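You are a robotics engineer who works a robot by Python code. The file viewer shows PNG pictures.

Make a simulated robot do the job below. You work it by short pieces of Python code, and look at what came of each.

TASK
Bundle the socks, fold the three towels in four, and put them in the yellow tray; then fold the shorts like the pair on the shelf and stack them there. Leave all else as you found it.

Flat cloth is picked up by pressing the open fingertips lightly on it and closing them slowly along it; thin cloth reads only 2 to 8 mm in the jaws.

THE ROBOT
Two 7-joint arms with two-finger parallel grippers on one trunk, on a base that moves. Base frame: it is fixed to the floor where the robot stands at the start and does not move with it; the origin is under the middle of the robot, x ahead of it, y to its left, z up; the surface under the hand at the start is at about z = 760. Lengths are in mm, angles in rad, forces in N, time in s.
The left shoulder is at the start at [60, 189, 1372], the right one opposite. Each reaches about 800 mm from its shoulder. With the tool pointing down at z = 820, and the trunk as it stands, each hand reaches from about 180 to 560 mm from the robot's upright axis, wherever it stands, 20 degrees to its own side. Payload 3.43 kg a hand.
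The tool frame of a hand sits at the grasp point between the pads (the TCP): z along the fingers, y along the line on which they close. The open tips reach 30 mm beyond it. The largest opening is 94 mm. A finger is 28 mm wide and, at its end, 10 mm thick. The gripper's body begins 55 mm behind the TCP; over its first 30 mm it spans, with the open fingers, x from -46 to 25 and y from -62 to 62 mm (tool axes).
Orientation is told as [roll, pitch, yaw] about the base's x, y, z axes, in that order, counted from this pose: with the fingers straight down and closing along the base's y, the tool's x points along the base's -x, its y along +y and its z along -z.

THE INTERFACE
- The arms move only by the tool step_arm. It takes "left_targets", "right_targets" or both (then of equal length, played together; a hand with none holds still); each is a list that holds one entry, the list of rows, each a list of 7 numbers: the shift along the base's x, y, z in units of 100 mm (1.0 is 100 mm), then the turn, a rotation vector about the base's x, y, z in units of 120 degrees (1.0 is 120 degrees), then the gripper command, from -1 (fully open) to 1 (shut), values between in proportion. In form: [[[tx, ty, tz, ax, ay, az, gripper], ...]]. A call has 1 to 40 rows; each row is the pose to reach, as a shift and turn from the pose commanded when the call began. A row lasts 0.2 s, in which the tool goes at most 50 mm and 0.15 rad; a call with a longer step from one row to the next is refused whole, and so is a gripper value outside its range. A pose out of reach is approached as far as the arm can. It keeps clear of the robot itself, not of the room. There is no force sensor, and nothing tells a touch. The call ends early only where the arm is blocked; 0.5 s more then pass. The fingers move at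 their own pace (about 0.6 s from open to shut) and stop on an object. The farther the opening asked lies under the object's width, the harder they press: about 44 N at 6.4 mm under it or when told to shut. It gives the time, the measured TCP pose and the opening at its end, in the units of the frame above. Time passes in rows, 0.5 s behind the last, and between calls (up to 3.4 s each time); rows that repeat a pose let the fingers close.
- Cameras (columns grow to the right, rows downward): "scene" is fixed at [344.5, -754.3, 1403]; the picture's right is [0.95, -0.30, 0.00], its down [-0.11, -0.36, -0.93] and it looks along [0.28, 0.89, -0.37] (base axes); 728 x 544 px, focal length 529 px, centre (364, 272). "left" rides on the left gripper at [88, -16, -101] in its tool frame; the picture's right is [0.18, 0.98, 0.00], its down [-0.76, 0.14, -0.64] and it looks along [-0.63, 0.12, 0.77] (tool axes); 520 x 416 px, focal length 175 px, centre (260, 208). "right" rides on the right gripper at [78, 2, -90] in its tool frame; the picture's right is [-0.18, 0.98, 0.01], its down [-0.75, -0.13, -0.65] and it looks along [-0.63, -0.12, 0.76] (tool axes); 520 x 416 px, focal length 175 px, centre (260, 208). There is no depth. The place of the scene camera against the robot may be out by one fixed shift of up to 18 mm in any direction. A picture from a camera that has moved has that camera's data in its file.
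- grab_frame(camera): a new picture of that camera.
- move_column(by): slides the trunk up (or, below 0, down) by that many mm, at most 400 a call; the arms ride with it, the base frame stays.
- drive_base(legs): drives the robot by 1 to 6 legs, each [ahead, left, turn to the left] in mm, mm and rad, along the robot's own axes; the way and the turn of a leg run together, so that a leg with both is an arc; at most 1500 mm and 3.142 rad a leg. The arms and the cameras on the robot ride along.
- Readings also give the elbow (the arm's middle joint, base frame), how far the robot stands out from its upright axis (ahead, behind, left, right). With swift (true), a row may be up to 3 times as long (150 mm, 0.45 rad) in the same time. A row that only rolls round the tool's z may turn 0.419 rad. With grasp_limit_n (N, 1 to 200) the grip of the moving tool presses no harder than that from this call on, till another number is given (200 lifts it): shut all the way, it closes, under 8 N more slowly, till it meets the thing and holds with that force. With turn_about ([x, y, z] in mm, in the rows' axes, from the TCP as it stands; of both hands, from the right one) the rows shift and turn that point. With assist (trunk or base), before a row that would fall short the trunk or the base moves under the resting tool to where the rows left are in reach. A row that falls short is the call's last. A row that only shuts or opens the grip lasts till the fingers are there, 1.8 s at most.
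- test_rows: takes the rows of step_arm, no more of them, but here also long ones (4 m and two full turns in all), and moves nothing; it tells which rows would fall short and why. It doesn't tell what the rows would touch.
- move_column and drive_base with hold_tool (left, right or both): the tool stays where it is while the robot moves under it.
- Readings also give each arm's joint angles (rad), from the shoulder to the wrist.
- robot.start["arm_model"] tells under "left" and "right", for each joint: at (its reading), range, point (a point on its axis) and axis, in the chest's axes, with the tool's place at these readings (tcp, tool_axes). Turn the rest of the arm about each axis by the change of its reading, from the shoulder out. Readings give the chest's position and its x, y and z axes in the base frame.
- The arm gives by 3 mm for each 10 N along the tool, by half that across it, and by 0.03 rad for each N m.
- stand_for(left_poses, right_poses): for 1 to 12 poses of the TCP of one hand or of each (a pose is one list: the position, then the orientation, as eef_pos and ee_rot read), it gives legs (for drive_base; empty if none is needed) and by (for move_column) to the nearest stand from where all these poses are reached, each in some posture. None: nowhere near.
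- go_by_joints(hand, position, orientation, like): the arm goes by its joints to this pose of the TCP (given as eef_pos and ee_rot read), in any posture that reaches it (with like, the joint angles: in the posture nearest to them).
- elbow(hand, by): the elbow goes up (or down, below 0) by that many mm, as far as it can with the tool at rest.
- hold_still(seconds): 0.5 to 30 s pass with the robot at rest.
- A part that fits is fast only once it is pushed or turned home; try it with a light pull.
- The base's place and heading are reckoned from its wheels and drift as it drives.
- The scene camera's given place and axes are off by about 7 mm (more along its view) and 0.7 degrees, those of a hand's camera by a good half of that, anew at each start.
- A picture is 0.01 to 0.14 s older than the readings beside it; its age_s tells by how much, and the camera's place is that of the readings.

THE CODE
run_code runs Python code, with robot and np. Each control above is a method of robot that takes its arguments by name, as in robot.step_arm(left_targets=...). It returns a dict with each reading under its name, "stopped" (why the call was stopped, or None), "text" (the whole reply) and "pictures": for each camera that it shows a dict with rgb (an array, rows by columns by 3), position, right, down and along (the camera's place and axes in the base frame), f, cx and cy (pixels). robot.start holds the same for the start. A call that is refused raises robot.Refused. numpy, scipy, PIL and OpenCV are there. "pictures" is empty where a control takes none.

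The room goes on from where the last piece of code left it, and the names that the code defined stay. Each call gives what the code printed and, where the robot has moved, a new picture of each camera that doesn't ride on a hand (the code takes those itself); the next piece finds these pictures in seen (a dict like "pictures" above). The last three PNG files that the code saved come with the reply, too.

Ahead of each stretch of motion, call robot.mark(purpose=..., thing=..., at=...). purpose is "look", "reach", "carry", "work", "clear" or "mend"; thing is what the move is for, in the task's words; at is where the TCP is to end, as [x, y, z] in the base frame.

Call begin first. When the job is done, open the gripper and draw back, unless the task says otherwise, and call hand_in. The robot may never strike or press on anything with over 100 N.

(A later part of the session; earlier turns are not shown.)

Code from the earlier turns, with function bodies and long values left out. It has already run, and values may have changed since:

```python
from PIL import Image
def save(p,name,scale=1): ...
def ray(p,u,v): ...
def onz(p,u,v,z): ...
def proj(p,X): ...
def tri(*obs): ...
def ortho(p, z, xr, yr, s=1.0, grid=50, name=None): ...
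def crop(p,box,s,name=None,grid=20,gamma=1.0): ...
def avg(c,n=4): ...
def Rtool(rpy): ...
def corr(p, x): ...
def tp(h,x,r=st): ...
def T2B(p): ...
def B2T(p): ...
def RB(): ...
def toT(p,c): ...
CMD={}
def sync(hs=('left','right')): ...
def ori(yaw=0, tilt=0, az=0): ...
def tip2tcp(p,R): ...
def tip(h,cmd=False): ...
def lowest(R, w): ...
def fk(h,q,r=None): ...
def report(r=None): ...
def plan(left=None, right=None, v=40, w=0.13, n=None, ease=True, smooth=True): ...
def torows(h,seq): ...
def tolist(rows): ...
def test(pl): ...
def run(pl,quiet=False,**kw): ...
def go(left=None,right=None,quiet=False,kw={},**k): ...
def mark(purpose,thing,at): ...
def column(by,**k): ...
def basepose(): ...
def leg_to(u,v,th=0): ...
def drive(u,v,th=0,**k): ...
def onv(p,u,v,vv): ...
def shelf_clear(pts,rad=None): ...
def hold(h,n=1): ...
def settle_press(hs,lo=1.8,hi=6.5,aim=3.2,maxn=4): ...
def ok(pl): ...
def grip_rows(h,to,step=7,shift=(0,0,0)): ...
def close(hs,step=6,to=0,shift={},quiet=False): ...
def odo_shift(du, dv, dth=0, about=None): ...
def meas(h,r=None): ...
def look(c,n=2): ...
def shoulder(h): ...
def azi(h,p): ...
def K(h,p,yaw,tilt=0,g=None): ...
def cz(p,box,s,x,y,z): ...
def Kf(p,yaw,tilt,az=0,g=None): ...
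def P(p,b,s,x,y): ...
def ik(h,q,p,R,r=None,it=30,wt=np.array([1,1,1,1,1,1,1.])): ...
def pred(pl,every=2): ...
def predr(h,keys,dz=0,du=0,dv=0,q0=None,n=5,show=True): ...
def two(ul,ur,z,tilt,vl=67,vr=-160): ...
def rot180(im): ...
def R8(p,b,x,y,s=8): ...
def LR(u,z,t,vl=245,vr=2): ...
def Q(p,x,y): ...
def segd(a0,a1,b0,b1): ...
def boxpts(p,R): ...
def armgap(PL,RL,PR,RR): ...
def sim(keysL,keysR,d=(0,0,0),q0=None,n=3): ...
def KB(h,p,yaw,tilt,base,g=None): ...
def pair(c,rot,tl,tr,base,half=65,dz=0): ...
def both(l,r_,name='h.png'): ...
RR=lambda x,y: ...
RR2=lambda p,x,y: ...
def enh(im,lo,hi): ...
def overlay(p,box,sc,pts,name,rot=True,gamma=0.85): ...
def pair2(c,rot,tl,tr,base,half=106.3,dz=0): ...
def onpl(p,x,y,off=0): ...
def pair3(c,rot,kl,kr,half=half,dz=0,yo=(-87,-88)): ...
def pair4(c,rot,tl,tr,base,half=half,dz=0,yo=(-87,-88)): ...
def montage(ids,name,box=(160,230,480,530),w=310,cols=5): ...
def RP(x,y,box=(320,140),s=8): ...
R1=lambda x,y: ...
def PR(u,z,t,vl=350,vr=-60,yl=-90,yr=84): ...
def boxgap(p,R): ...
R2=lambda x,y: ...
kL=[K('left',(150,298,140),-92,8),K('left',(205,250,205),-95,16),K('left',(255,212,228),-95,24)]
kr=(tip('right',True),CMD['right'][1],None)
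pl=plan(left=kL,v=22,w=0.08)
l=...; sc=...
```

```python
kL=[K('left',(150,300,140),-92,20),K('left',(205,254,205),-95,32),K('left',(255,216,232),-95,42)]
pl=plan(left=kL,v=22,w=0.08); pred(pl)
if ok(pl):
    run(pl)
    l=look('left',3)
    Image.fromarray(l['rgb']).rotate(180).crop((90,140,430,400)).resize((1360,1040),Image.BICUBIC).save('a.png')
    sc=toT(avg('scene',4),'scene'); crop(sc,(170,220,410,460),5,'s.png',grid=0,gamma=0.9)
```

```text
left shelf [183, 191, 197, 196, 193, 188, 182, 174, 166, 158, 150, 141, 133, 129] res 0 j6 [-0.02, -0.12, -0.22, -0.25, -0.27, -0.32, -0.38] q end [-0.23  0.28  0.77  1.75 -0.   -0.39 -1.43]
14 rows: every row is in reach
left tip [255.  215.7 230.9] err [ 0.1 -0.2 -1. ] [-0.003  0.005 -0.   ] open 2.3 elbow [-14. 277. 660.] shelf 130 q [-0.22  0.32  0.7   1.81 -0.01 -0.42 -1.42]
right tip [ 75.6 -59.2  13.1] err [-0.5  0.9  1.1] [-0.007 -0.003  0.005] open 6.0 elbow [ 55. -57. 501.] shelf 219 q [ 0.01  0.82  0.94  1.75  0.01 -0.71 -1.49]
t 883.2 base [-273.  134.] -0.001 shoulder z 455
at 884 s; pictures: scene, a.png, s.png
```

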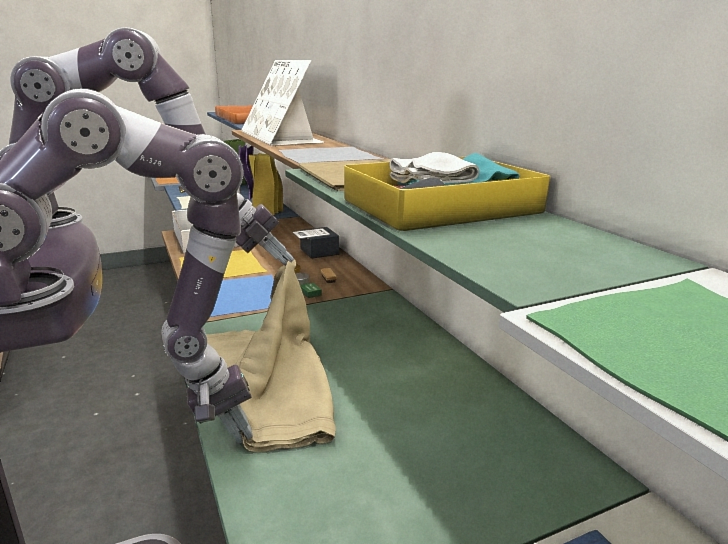

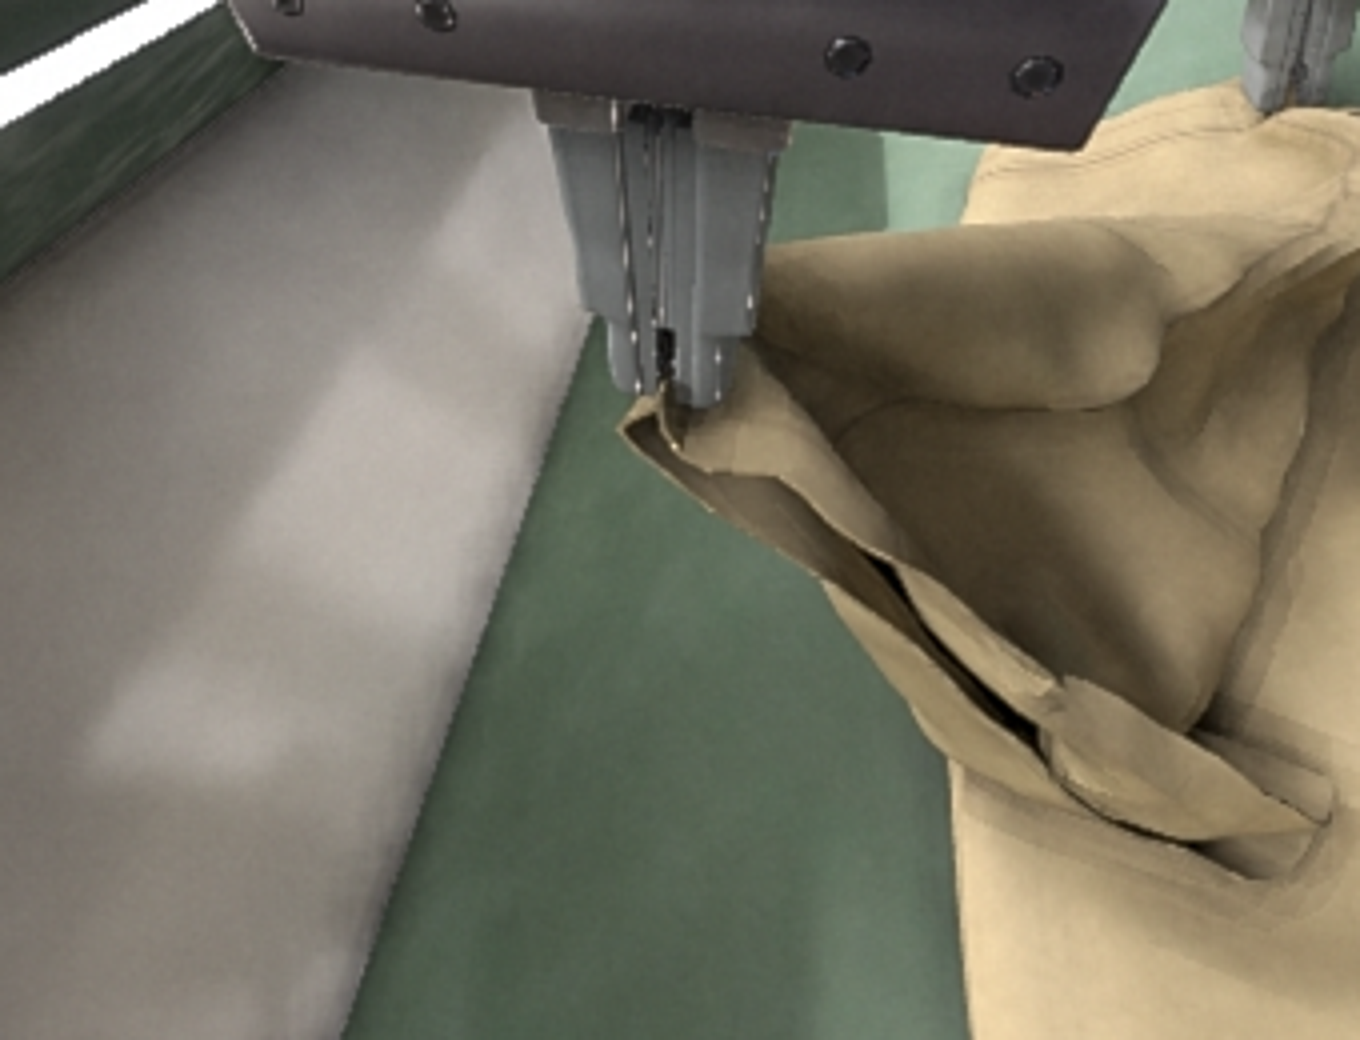

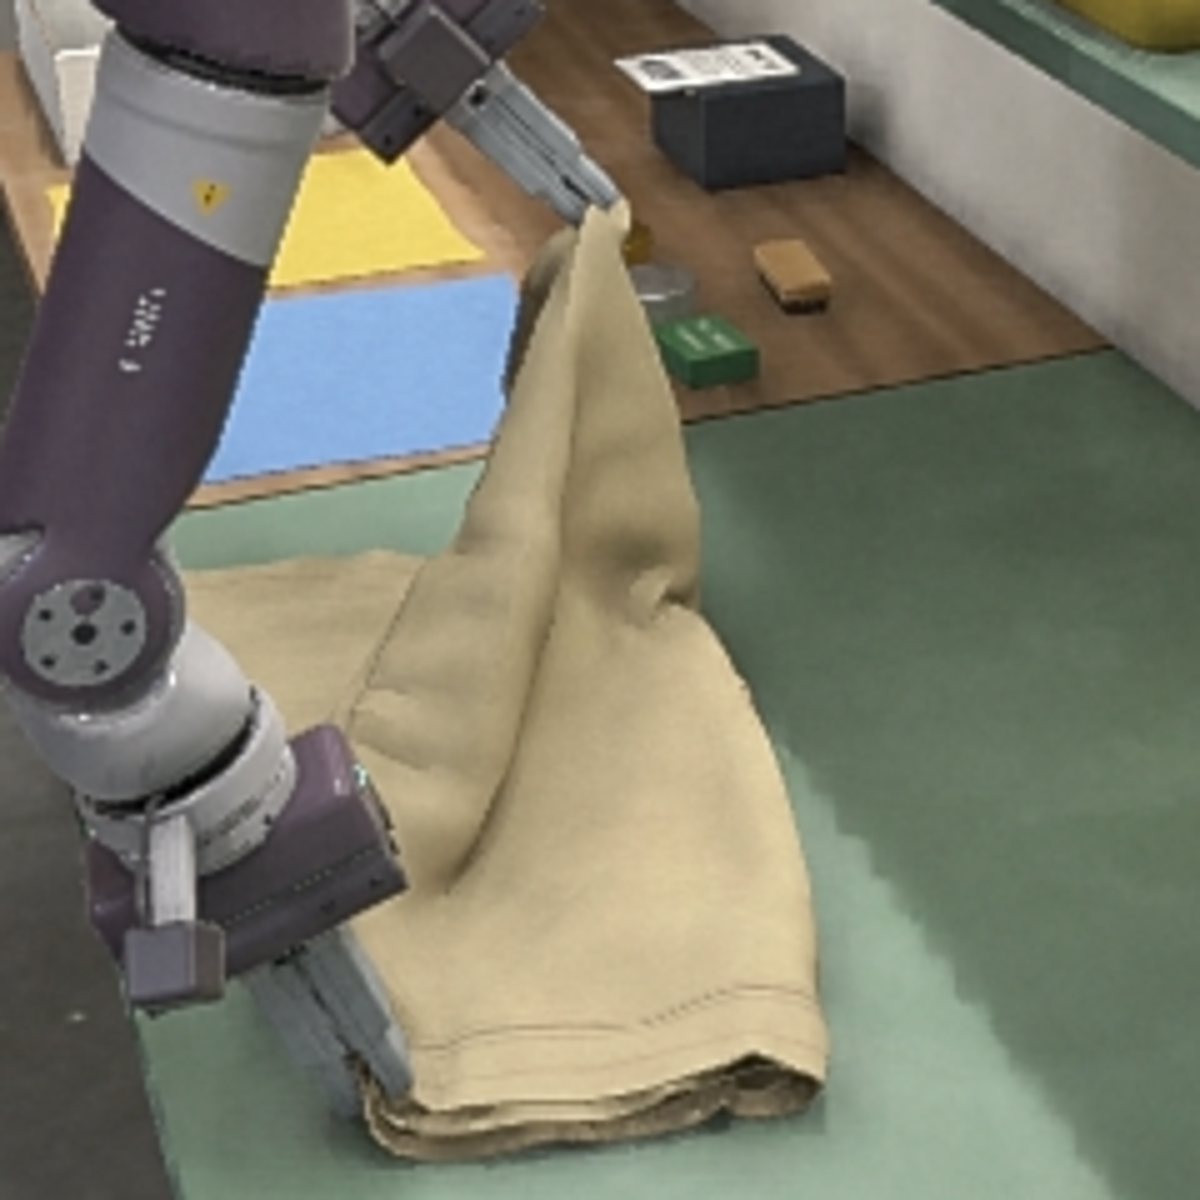

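```python
R3=lambda x,y: RP(x,y,(90,140),4.0)
for nm,p in [('corner',(1330,820)),('c2',(1255,878)),('hem bend',(950,760)),('inner',(1195,728)),('inner2',(1258,560)),('o corner',(1060,680))]:
    print(nm,[onz(l,*R3(*p),z).round() for z in (15,40,80,150)])
print(l['position'])
ortho(l,15,(20,380),(60,420),3,20,'o.png')
```

```text
corner [array([193., 248.,  15.]), array([191., 254.,  40.]), array([188., 264.,  80.]), array([182., 281., 150.])]
c2 [array([215., 261.,  15.]), array([212., 266.,  40.]), array([205., 274.,  80.]), array([194., 288., 150.])]
hem bend [array([301., 230.,  15.]), array([290., 238.,  40.]), array([272., 250.,  80.]), array([241., 271., 150.])]
inner [array([218., 224.,  15.]), array([214., 232.,  40.]), array([207., 245.,  80.]), array([196., 268., 150.])]
inner2 [array([181., 175.,  15.]), array([180., 187.,  40.]), array([179., 207.,  80.]), array([176., 241., 150.])]
o corner [array([255., 207.,  15.]), array([248., 216.,  40.]), array([236., 231.,  80.]), array([216., 258., 150.])]
[169.1   319.839 311.981]
at 884 s; pictures: o.png
```

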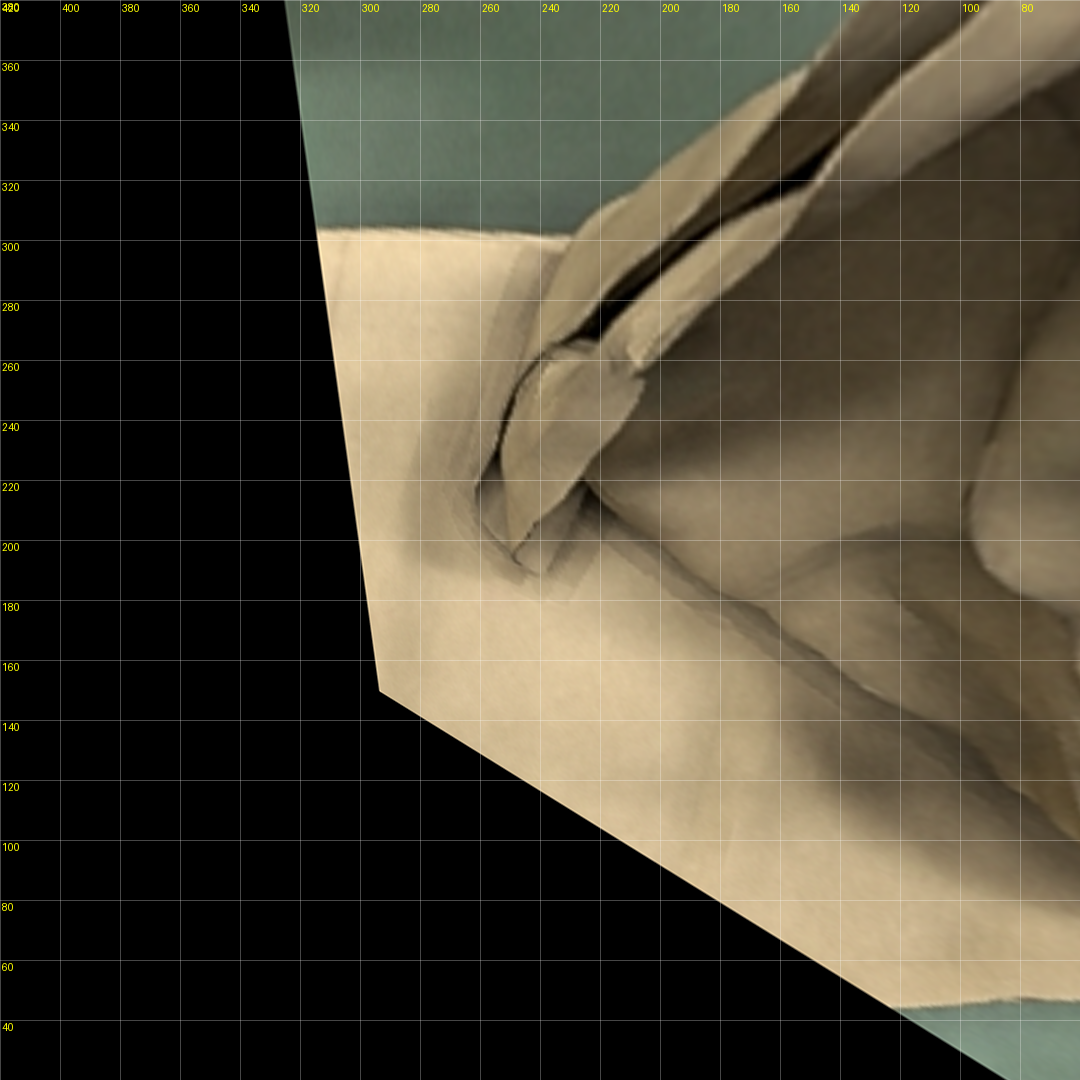

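```python
kL=[K('left',(300,232,242),-95,52),K('left',(348,250,232),-95,60)]
kR=[K('right',(94,-44,30),84,20),K('right',(114,-24,48),84,20)]
for a,b in zip(kL,kR): print(np.linalg.norm(np.array(a[0])-b[0]).round(),np.linalg.norm(np.array(a[0])-[295,170,15]).round())
pl=plan(left=kL,right=kR,v=16,w=0.08); pred(pl)
print([round(boxgap(p,R)) for p,R,g in pl['left']])
if ok(pl):
    run(pl)
    l=look('left',3)
    Image.fromarray(l['rgb']).rotate(180).crop((160,130,520,416)).resize((1368,1087),Image.BICUBIC).save('a.png')
    sc=toT(avg('scene',4),'scene'); crop(sc,(170,220,410,460),5,'s.png',grid=0,gamma=0.9)
```

```text
404.0 235.0
405.0 237.0
left shelf [126, 120, 112, 105, 96, 88, 82, 80] res 0 j6 [-0.44, -0.54, -0.64, -0.72] q end [-0.13  0.55  0.74  1.54 -0.   -0.73 -1.53]
right shelf [217, 216, 215, 215, 214, 214, 214, 214] res 0 j6 [-0.69, -0.65, -0.6, -0.55] q end [-0.1   0.72  0.84  1.78 -0.   -0.54 -1.37]
[77, 69, 60, 53, 47, 44, 45, 46]
8 rows: every row is in reach
left tip [348.2 249.7 231. ] err [ 0.3 -0.3 -0.9] [-0.003  0.005  0.   ] open 2.3 elbow [ 31. 291. 603.] shelf 82 q [-0.13  0.54  0.74  1.55  0.   -0.74 -1.53]
right tip [114.3 -22.5  47.6] err [ 0.2  1.6 -0.4] [-0.005 -0.003  0.003] open 6.0 elbow [ 52. -28. 542.] shelf 214 q [-0.1   0.71  0.85  1.78  0.01 -0.55 -1.38]
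t 886.1 base [-273.  134.] -0.001 shoulder z 455
at 886 s; pictures: scene, a.png, s.png
```

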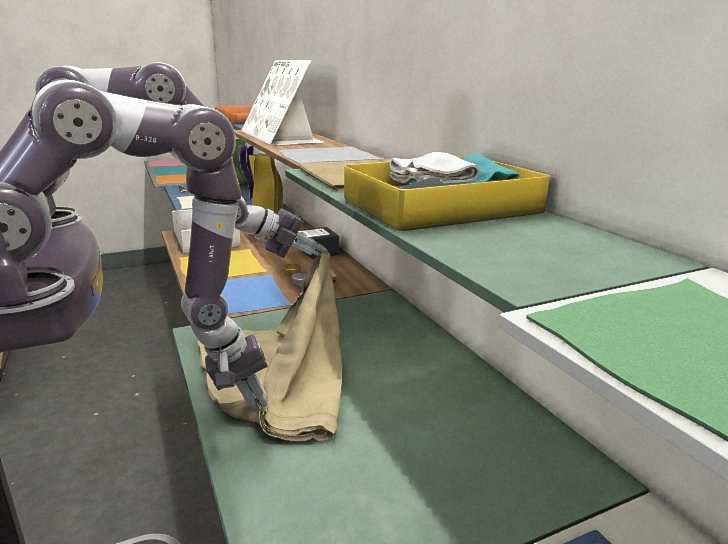

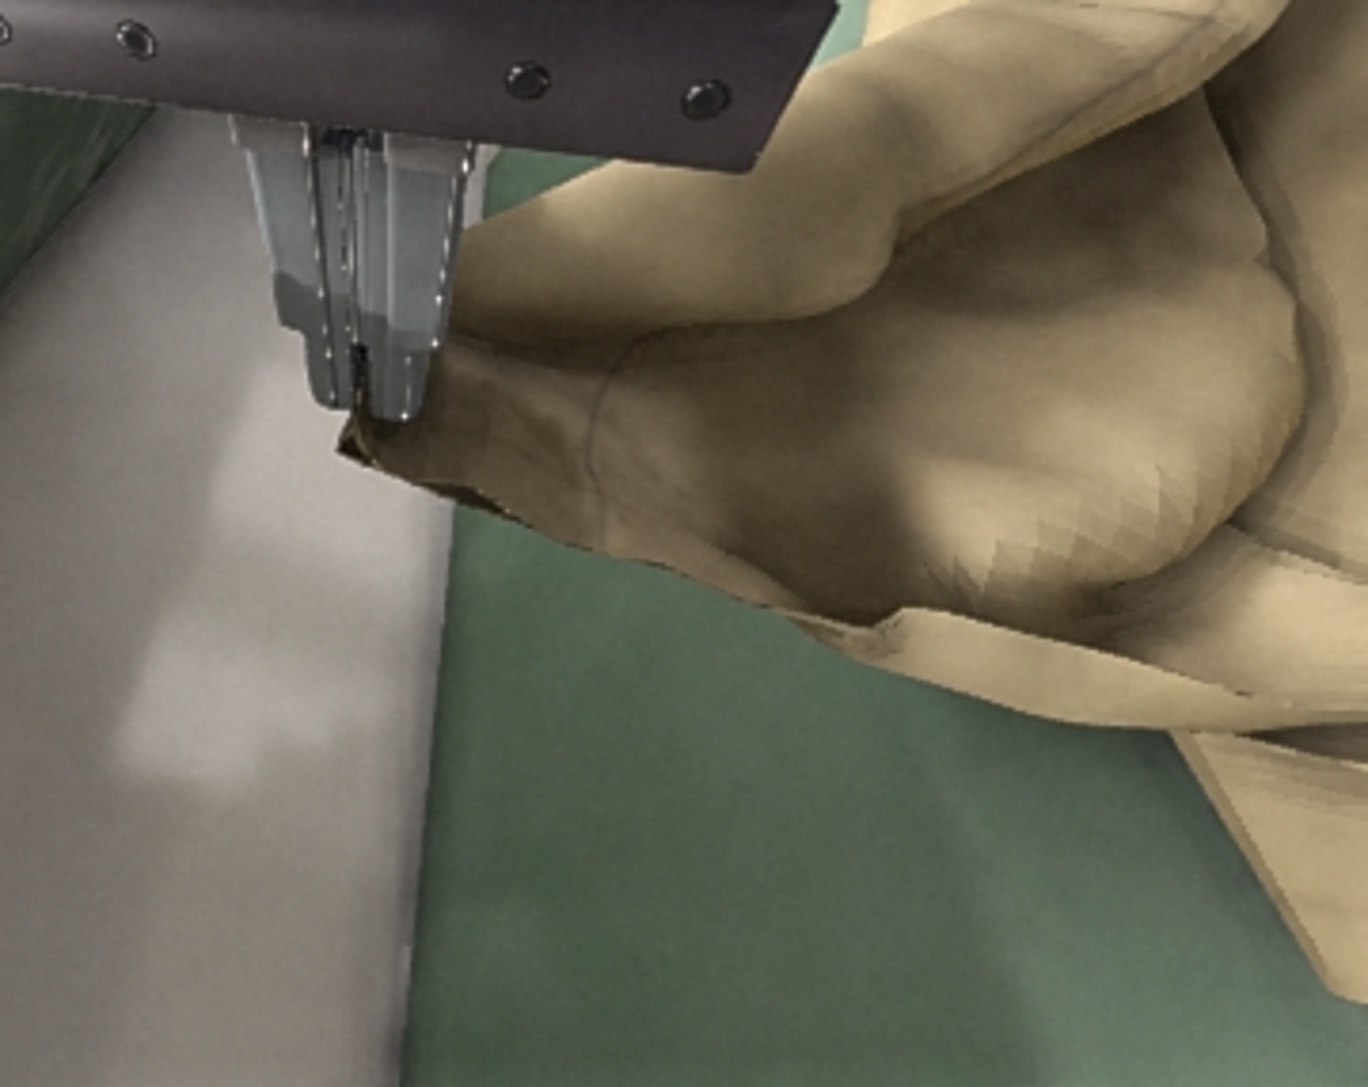

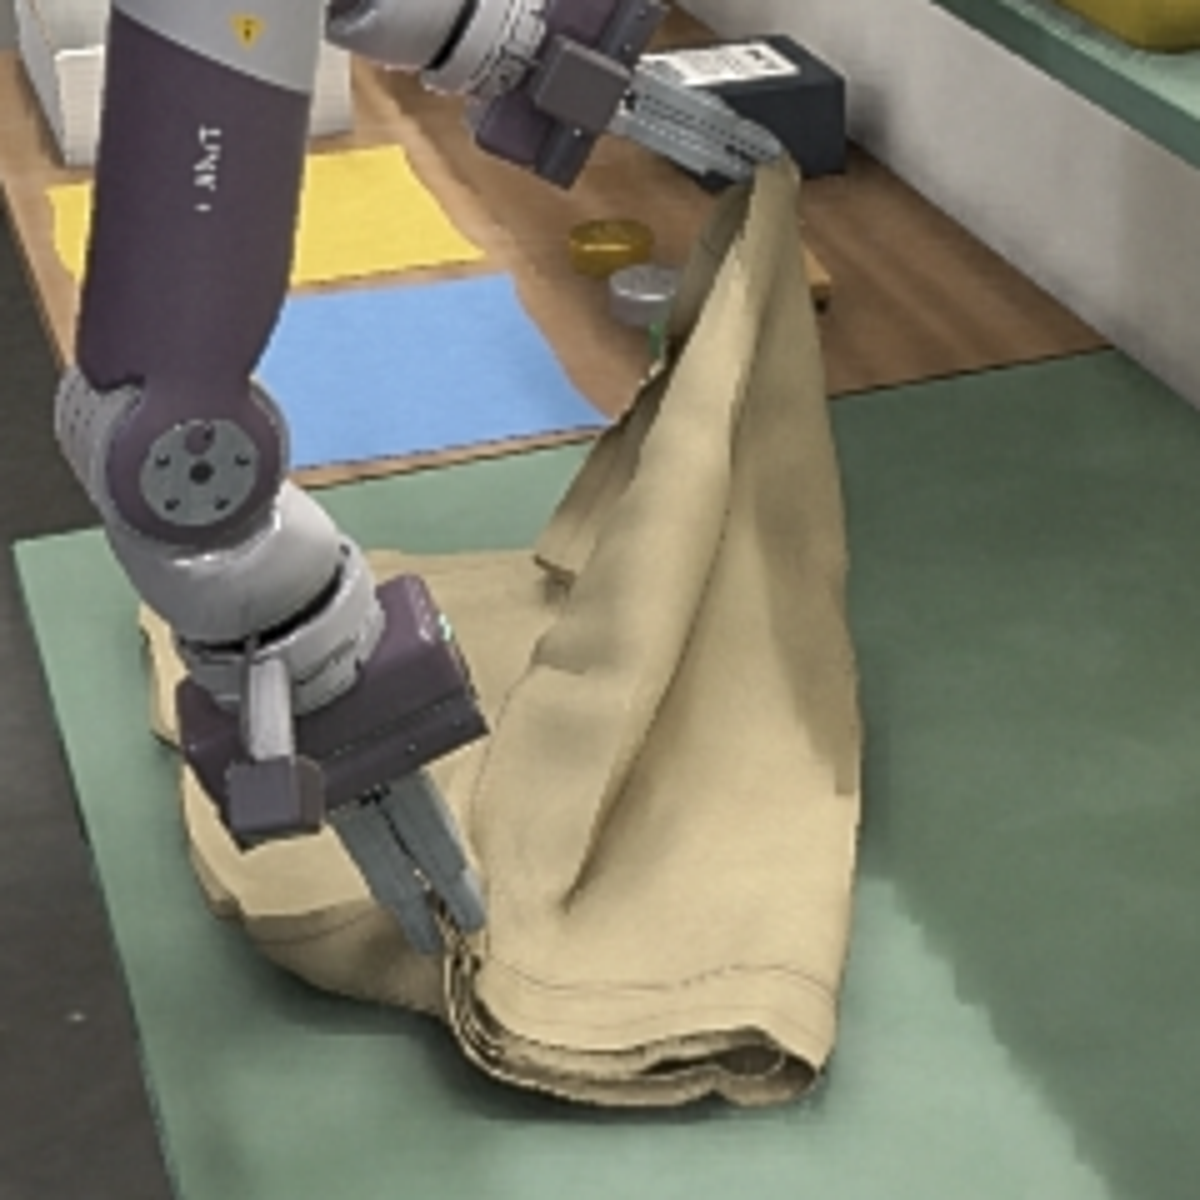

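```python
print([onz(sc,277.4,332,z).round() for z in (20,35,50)])
kL=[K('left',(398,240,190),-95,58),K('left',(436,228,140),-95,52)]
kR=[K('right',(124,-22,48),84,20),K('right',(132,-20,48),84,20)]
for a,b in zip(kL,kR): print(np.linalg.norm(np.array(a[0])-b[0]).round(),np.linalg.norm(np.array(a[0])-[295,170,15]).round())
pl=plan(left=kL,right=kR,v=18,w=0.08); pred(pl)
print([round(boxgap(p,R)) for p,R,g in pl['left']])
if ok(pl):
    run(pl)
    l=look('left',3)
    Image.fromarray(l['rgb']).rotate(180).crop((160,130,520,416)).resize((1368,1087),Image.BICUBIC).save('a.png')
    sc=toT(avg('scene',4),'scene'); crop(sc,(170,220,410,460),5,'s.png',grid=20,gamma=0.9)
```

```text
[array([234., 290.,  20.]), array([227., 262.,  35.]), array([220., 234.,  50.])]
405.0 215.0
403.0 197.0
left shelf [76, 70, 64, 62, 62, 64, 65, 62, 60] res 0 j6 [-0.72, -0.66, -0.57, -0.44, -0.36] q end [-0.15  1.05  0.5   1.05 -0.   -0.36 -1.51]
right shelf [213, 212, 211, 210, 209, 208, 207, 206, 205] res 0 j6 [-0.54, -0.52, -0.51, -0.49, -0.49] q end [-0.1   0.73  0.81  1.74 -0.   -0.49 -1.36]
[45, 45, 47, 50, 56, 66, 77, 87, 92]
9 rows: every row is in reach
left tip [436.5 227.7 139.3] err [ 0.5 -0.3 -0.7] [-0.002  0.001  0.001] open 2.3 elbow [ 83. 279. 505.] shelf 61 q [-0.15  1.04  0.5   1.05 -0.   -0.36 -1.51]
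right tip [132.7 -19.   47.2] err [ 0.6  1.2 -0.8] [-0.008 -0.003  0.003] open 6.0 elbow [ 55. -26. 543.] shelf 206 q [-0.11  0.73  0.81  1.74  0.02 -0.5  -1.38]
t 888.4 base [-273.  134.] -0.001 shoulder z 455
at 889 s; pictures: scene, a.png, s.png
```

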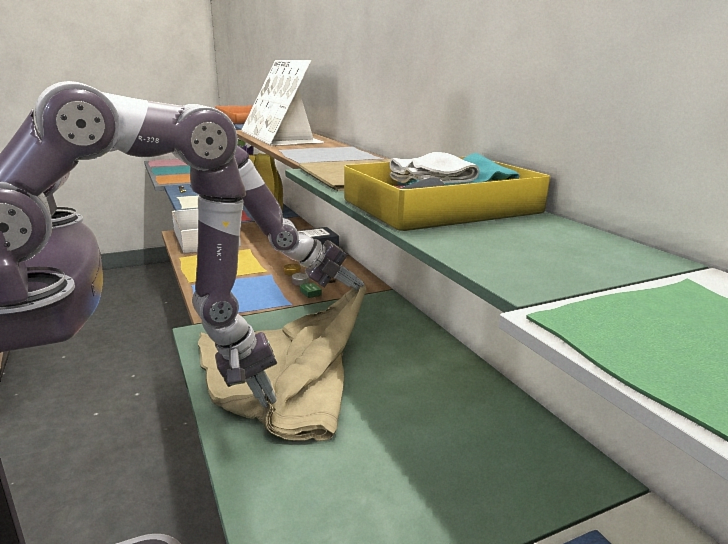

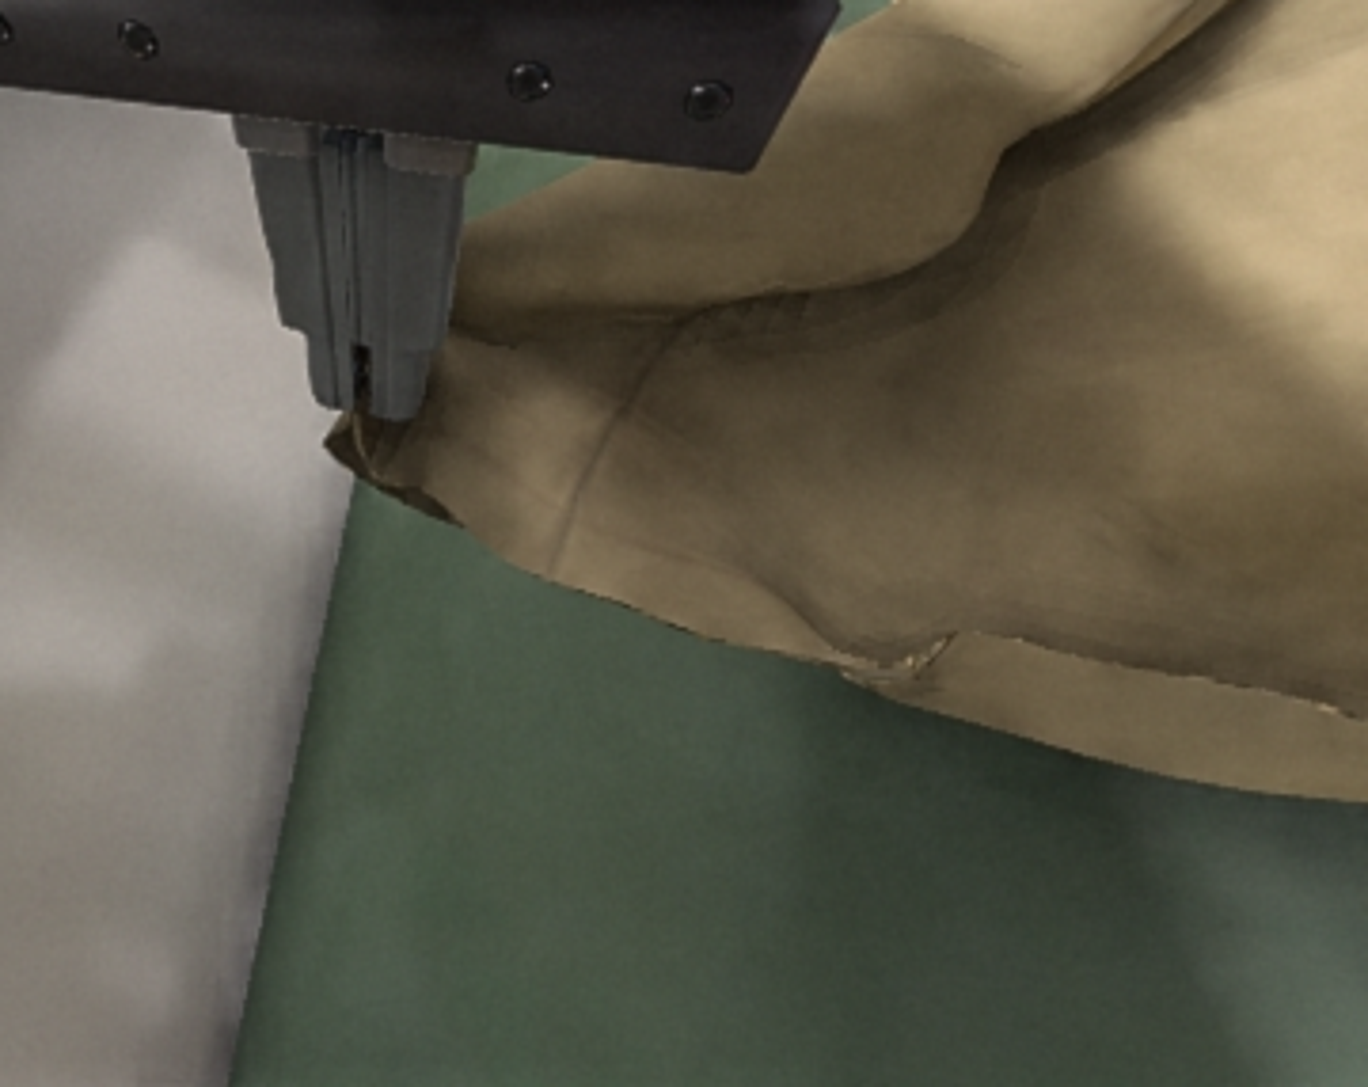

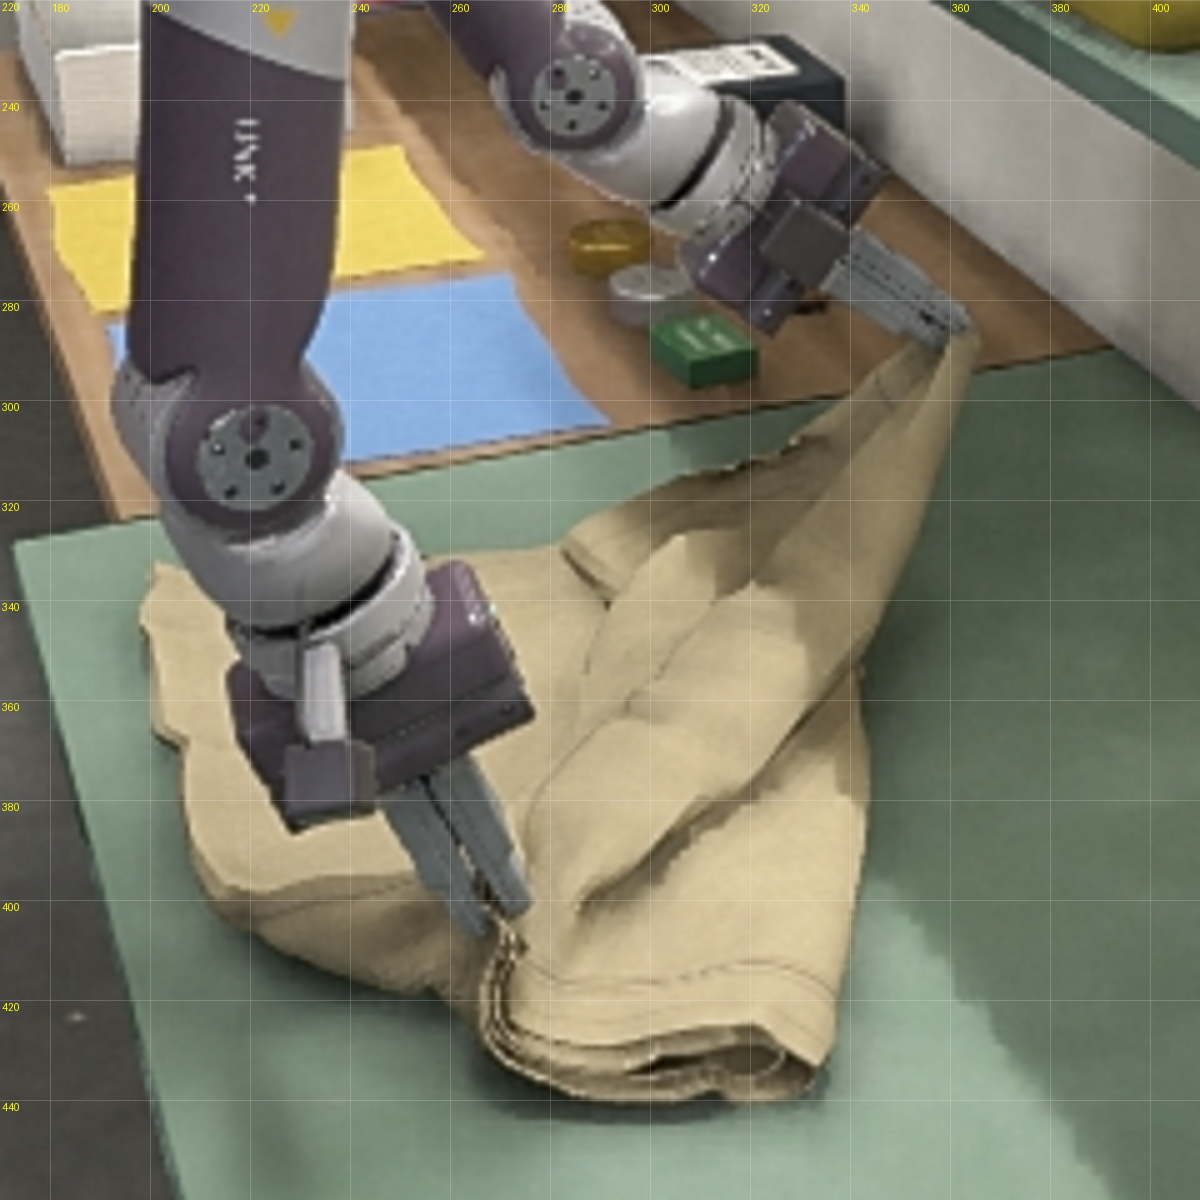

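```python
kL=[K('left',(468,232,120),-95,52)]; kR=[K('right',(150,-10,48),84,20)]
pl=plan(left=kL,right=kR,v=14,w=0.08); pred(pl)
if ok(pl): run(pl)
sc=toT(avg('scene',2),'scene'); crop(sc,(170,220,410,460),5,'s.png',grid=20,gamma=0.9)
kL=[K('left',(400,260,198),-95,56),K('left',(300,279,242),-94,50),K('left',(200,296,220),-92,34)]
kR=[K('right',(141,-13,48),84,20),K('right',(127,-21,47),84,20),K('right',(104,-37,35),84,20)]
for a,b in zip(kL,kR): print(np.linalg.norm(np.array(a[0])-b[0]).round(),np.linalg.norm(np.array(a[0])-[295,170,15]).round())
pl=plan(left=kL,right=kR,v=22,w=0.08); pred(pl)
print([round(boxgap(p,R)) for p,R,g in pl['left']])
if ok(pl):
    run(pl)
    l=look('left',3)
    Image.fromarray(l['rgb']).rotate(180).crop((110,130,470,416)).resize((1368,1087),Image.BICUBIC).save('a.png')
    sc=toT(avg('scene',4),'scene'); crop(sc,(170,220,410,460),5,'o.png',grid=20,gamma=0.9)
```

```text
left shelf [59, 55, 52, 50, 49] res 0 j6 [-0.35, -0.3, -0.25] q end [-0.13  1.24  0.39  0.86 -0.   -0.25 -1.53]
right shelf [204, 202, 200, 198, 197] res 0 j6 [-0.48, -0.45, -0.43] q end [-0.12  0.76  0.77  1.69  0.   -0.43 -1.34]
5 rows: every row is in reach
left tip [468.4 231.6 119.7] err [ 0.5 -0.3 -0.3] [-0.005  0.004 -0.004] open 2.3 elbow [ 94. 282. 466.] shelf 49 q [-0.13  1.23  0.39  0.87 -0.03 -0.26 -1.5 ]
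right tip [150.4  -8.7  47.4] err [ 0.5  1.4 -0.6] [-0.004  0.003  0.002] open 6.0 elbow [ 57. -20. 543.] shelf 197 q [-0.13  0.75  0.78  1.69  0.01 -0.43 -1.35]
t 890.1 base [-273.  134.] -0.001 shoulder z 455
405.0 229.0
397.0 252.0
393.0 259.0
left shelf [49, 49, 53, 51, 49, 49, 49, 56, 67, 82, 99, 113, 126, 139, 152, 163, 168] res 0 j6 [-0.28, -0.38, -0.48, -0.53, -0.53, -0.55, -0.46, -0.38, -0.35] q end [-0.07  0.2   0.75  1.95 -0.   -0.35 -1.54]
right shelf [197, 197, 198, 199, 200, 201, 202, 203, 205, 206, 207, 208, 209, 210, 211, 211, 212] res 0 j6 [-0.43, -0.44, -0.45, -0.46, -0.48, -0.5, -0.53, -0.57, -0.59] q end [-0.06  0.75  0.87  1.76 -0.   -0.59 -1.41]
[105, 92, 77, 63, 51, 41, 33, 34, 35, 39, 48, 61, 74, 88, 104, 117, 124]
17 rows: every row is in reach
left tip [199.8 296.  219.1] err [-0.2  0.1 -0.9] [-0.003  0.003 -0.001] open 2.3 elbow [-36. 311. 674.] shelf 170 q [-0.06  0.16  0.8   1.92 -0.01 -0.33 -1.53]
right tip [104.1 -35.6  34.1] err [-0.1  1.4 -1. ] [-0.001 -0.004  0.007] open 5.7 elbow [ 53. -39. 527.] shelf 214 q [-0.06  0.75  0.88  1.76  0.   -0.6  -1.41]
t 894.2 base [-273.  134.] -0.001 shoulder z 454
at 895 s; pictures: scene, s.png, a.png, o.png
```

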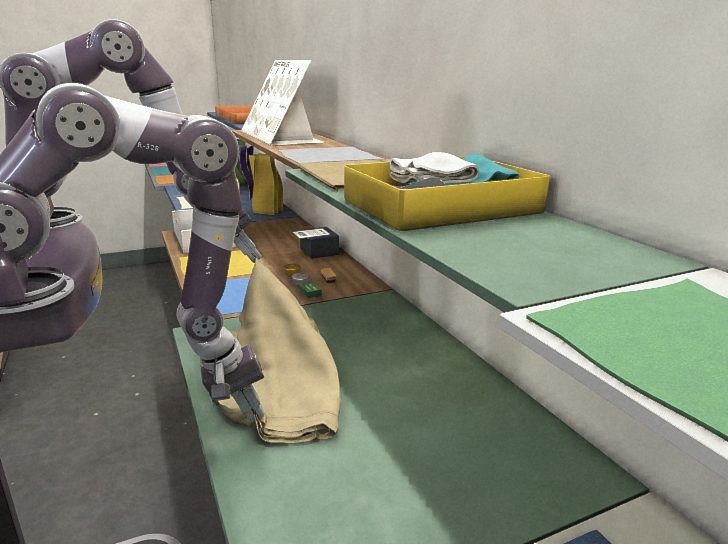

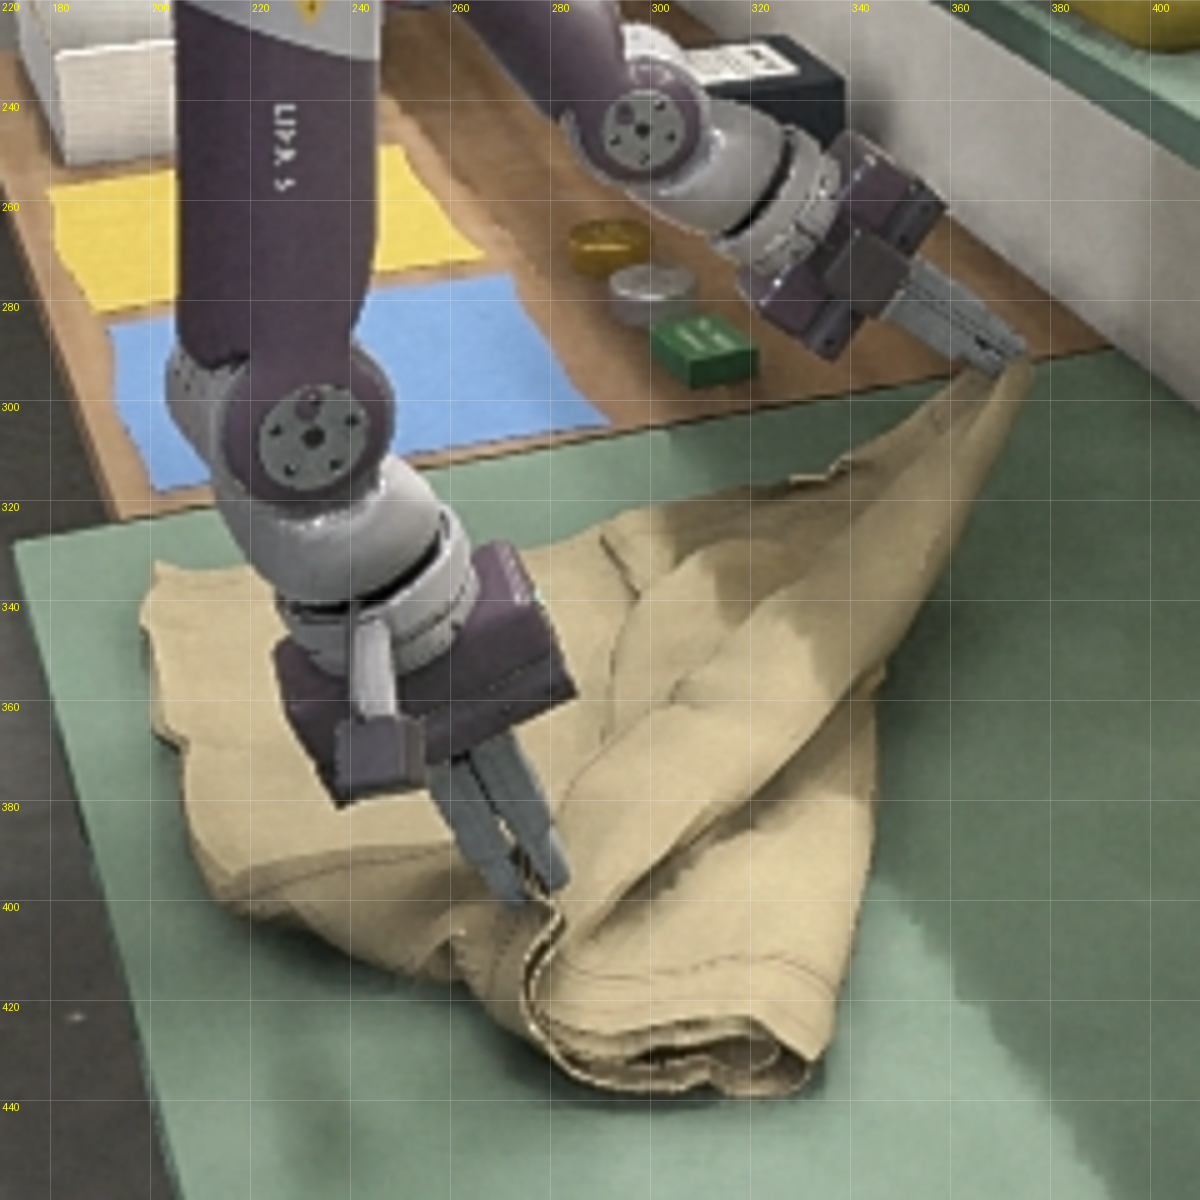

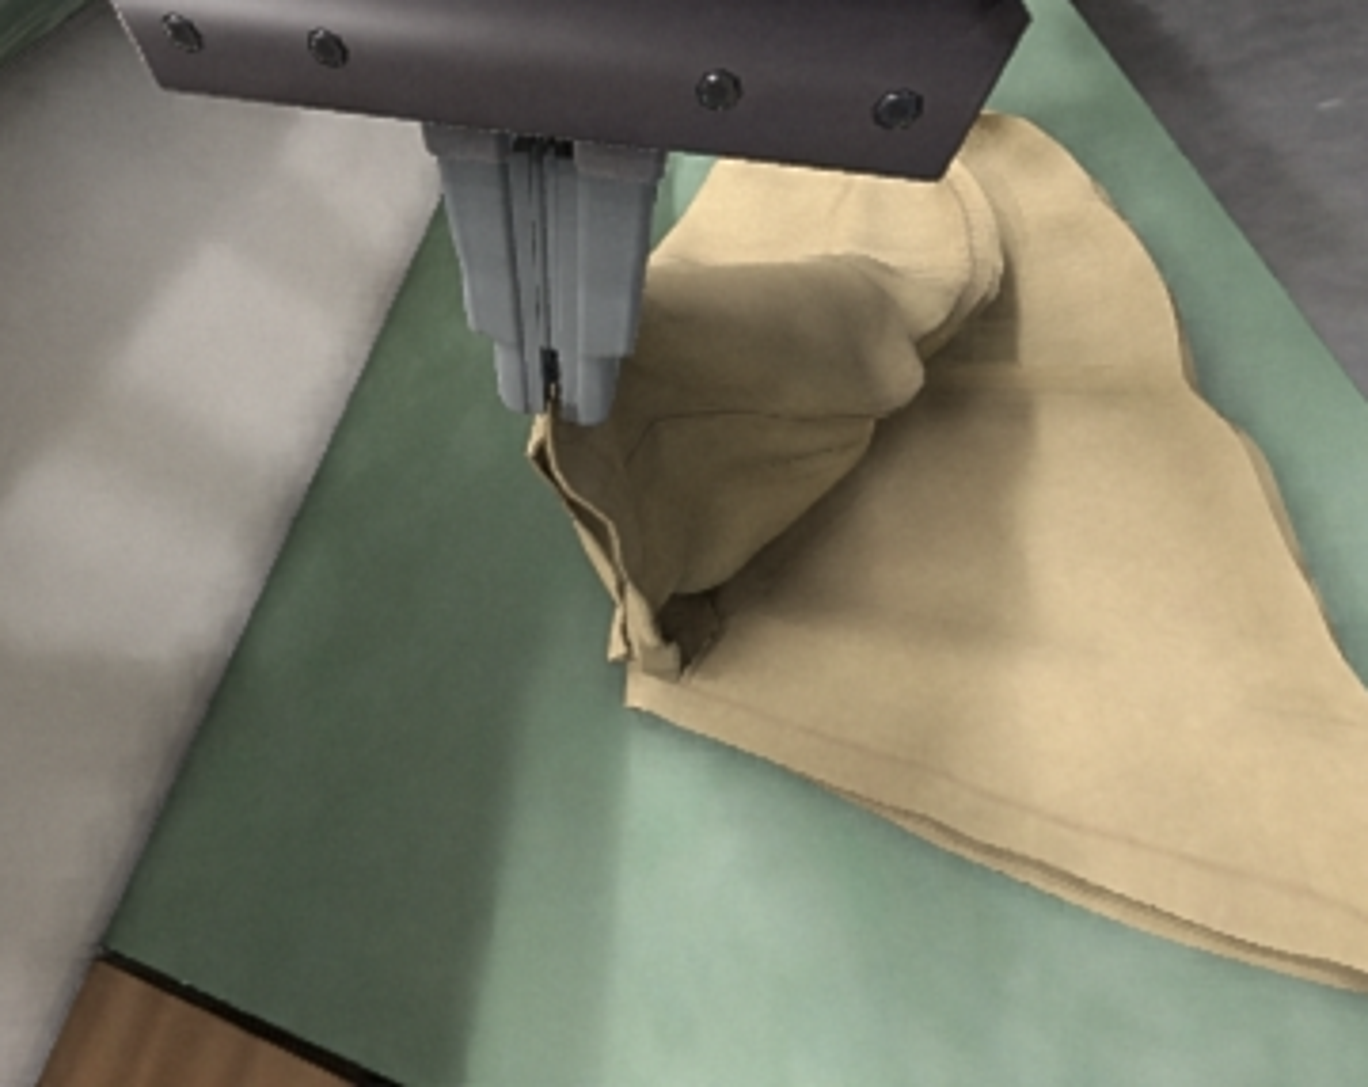

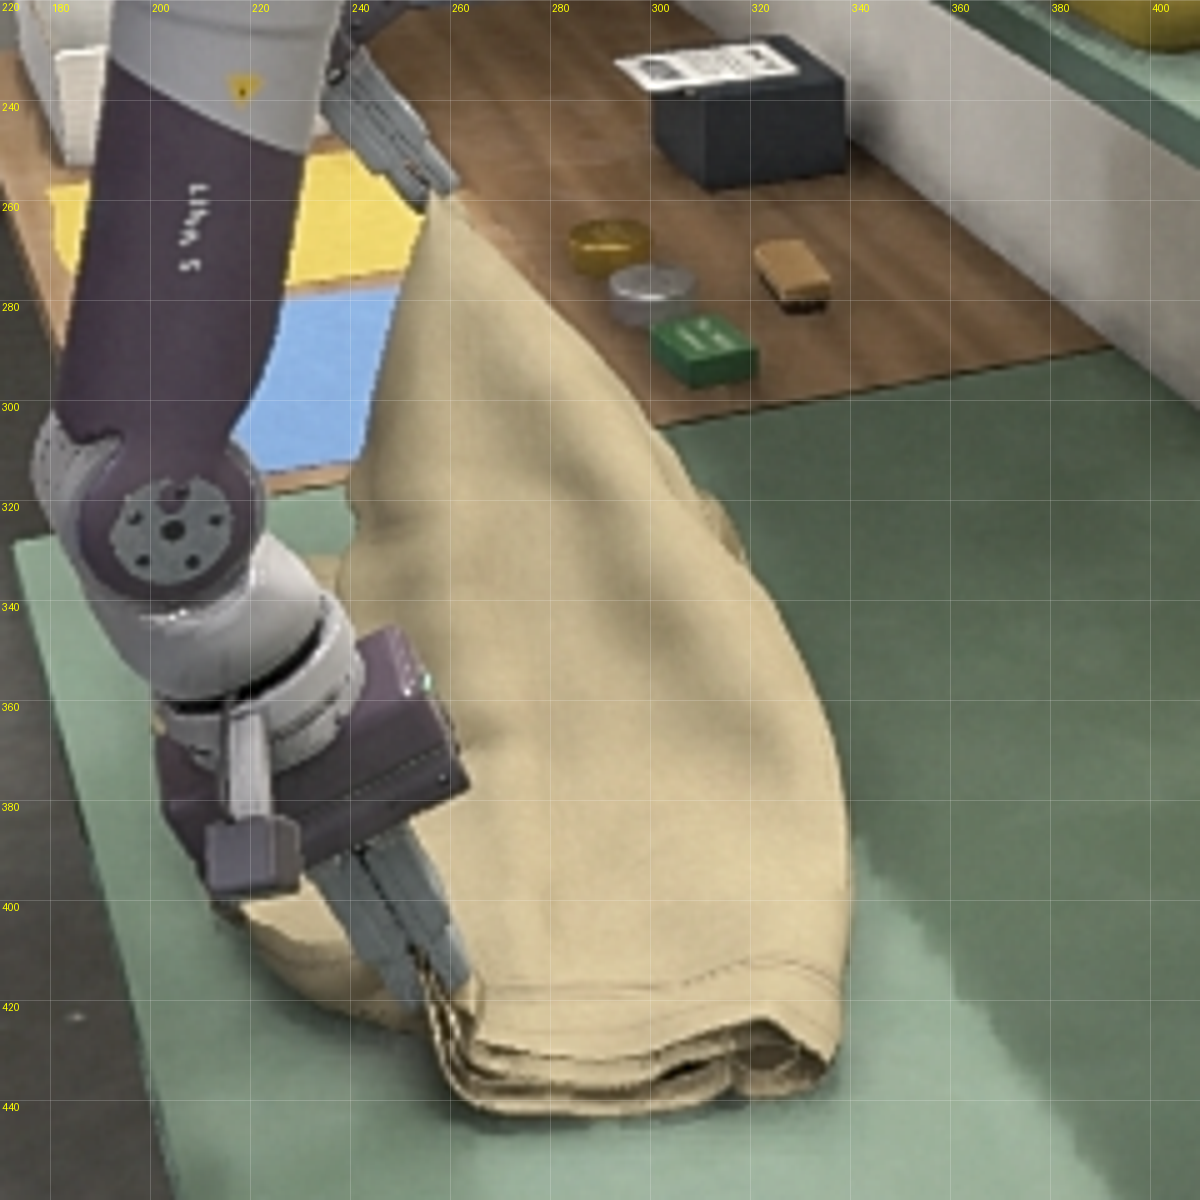

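```python
kL=[K('left',(142,320,160),-91,24),K('left',(104,338,75),-90,16),K('left',(98,342,14),-90,12)]
kR=[K('right',(86,-52,24),84,20),K('right',(74,-62,15),84,20),K('right',(72,-63,12),84,20)]
for a,b in zip(kL,kR): print(np.linalg.norm(np.array(a[0])-b[0]).round(),np.linalg.norm(np.array(a[0])-[295,170,15]).round())
pl=plan(left=kL,right=kR,v=[20,20,16],w=0.08); pred(pl)
if ok(pl):
    run(pl)
    l=look('left',3)
    Image.fromarray(l['rgb']).rotate(180).crop((70,130,370,330)).resize((1500,1000),Image.BICUBIC).save('a.png')
    sc=toT(avg('scene',4),'scene'); crop(sc,(170,260,410,460),5,'s.png',grid=20,gamma=0.9)
```

```text
400.0 259.0
406.0 261.0
406.0 262.0
left shelf [172, 180, 189, 198, 205, 213, 222, 232, 238, 233, 227, 221, 215, 210, 208] res 0 j6 [-0.33, -0.33, -0.32, -0.35, -0.37, -0.36, -0.35, -0.33] q end [ 0.06  0.73  0.95  1.59 -0.   -0.33 -1.64]
right shelf [213, 214, 215, 216, 216, 217, 218, 219, 219, 219, 219, 219, 219, 219, 219] res 0 j6 [-0.59, -0.62, -0.65, -0.67, -0.69, -0.7, -0.71, -0.71] q end [ 0.03  0.82  0.95  1.74 -0.   -0.71 -1.49]
15 rows: every row is in reach
left tip [ 98.3 341.9  14.3] err [ 0.3 -0.   0.3] [-0.004 -0.001  0.003] open 2.3 elbow [ 47. 340. 524.] shelf 209 q [ 0.06  0.72  0.95  1.6  -0.01 -0.34 -1.62]
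right tip [ 73.3 -61.6  12.4] err [1.3 1.2 0.4] [0.004 0.001 0.005] open 6.5 elbow [ 54. -62. 500.] shelf 220 q [ 0.03  0.81  0.95  1.74 -0.01 -0.71 -1.49]
t 898.5 base [-273.  134.] -0.001 shoulder z 454
at 898 s; pictures: scene, a.png, s.png
```

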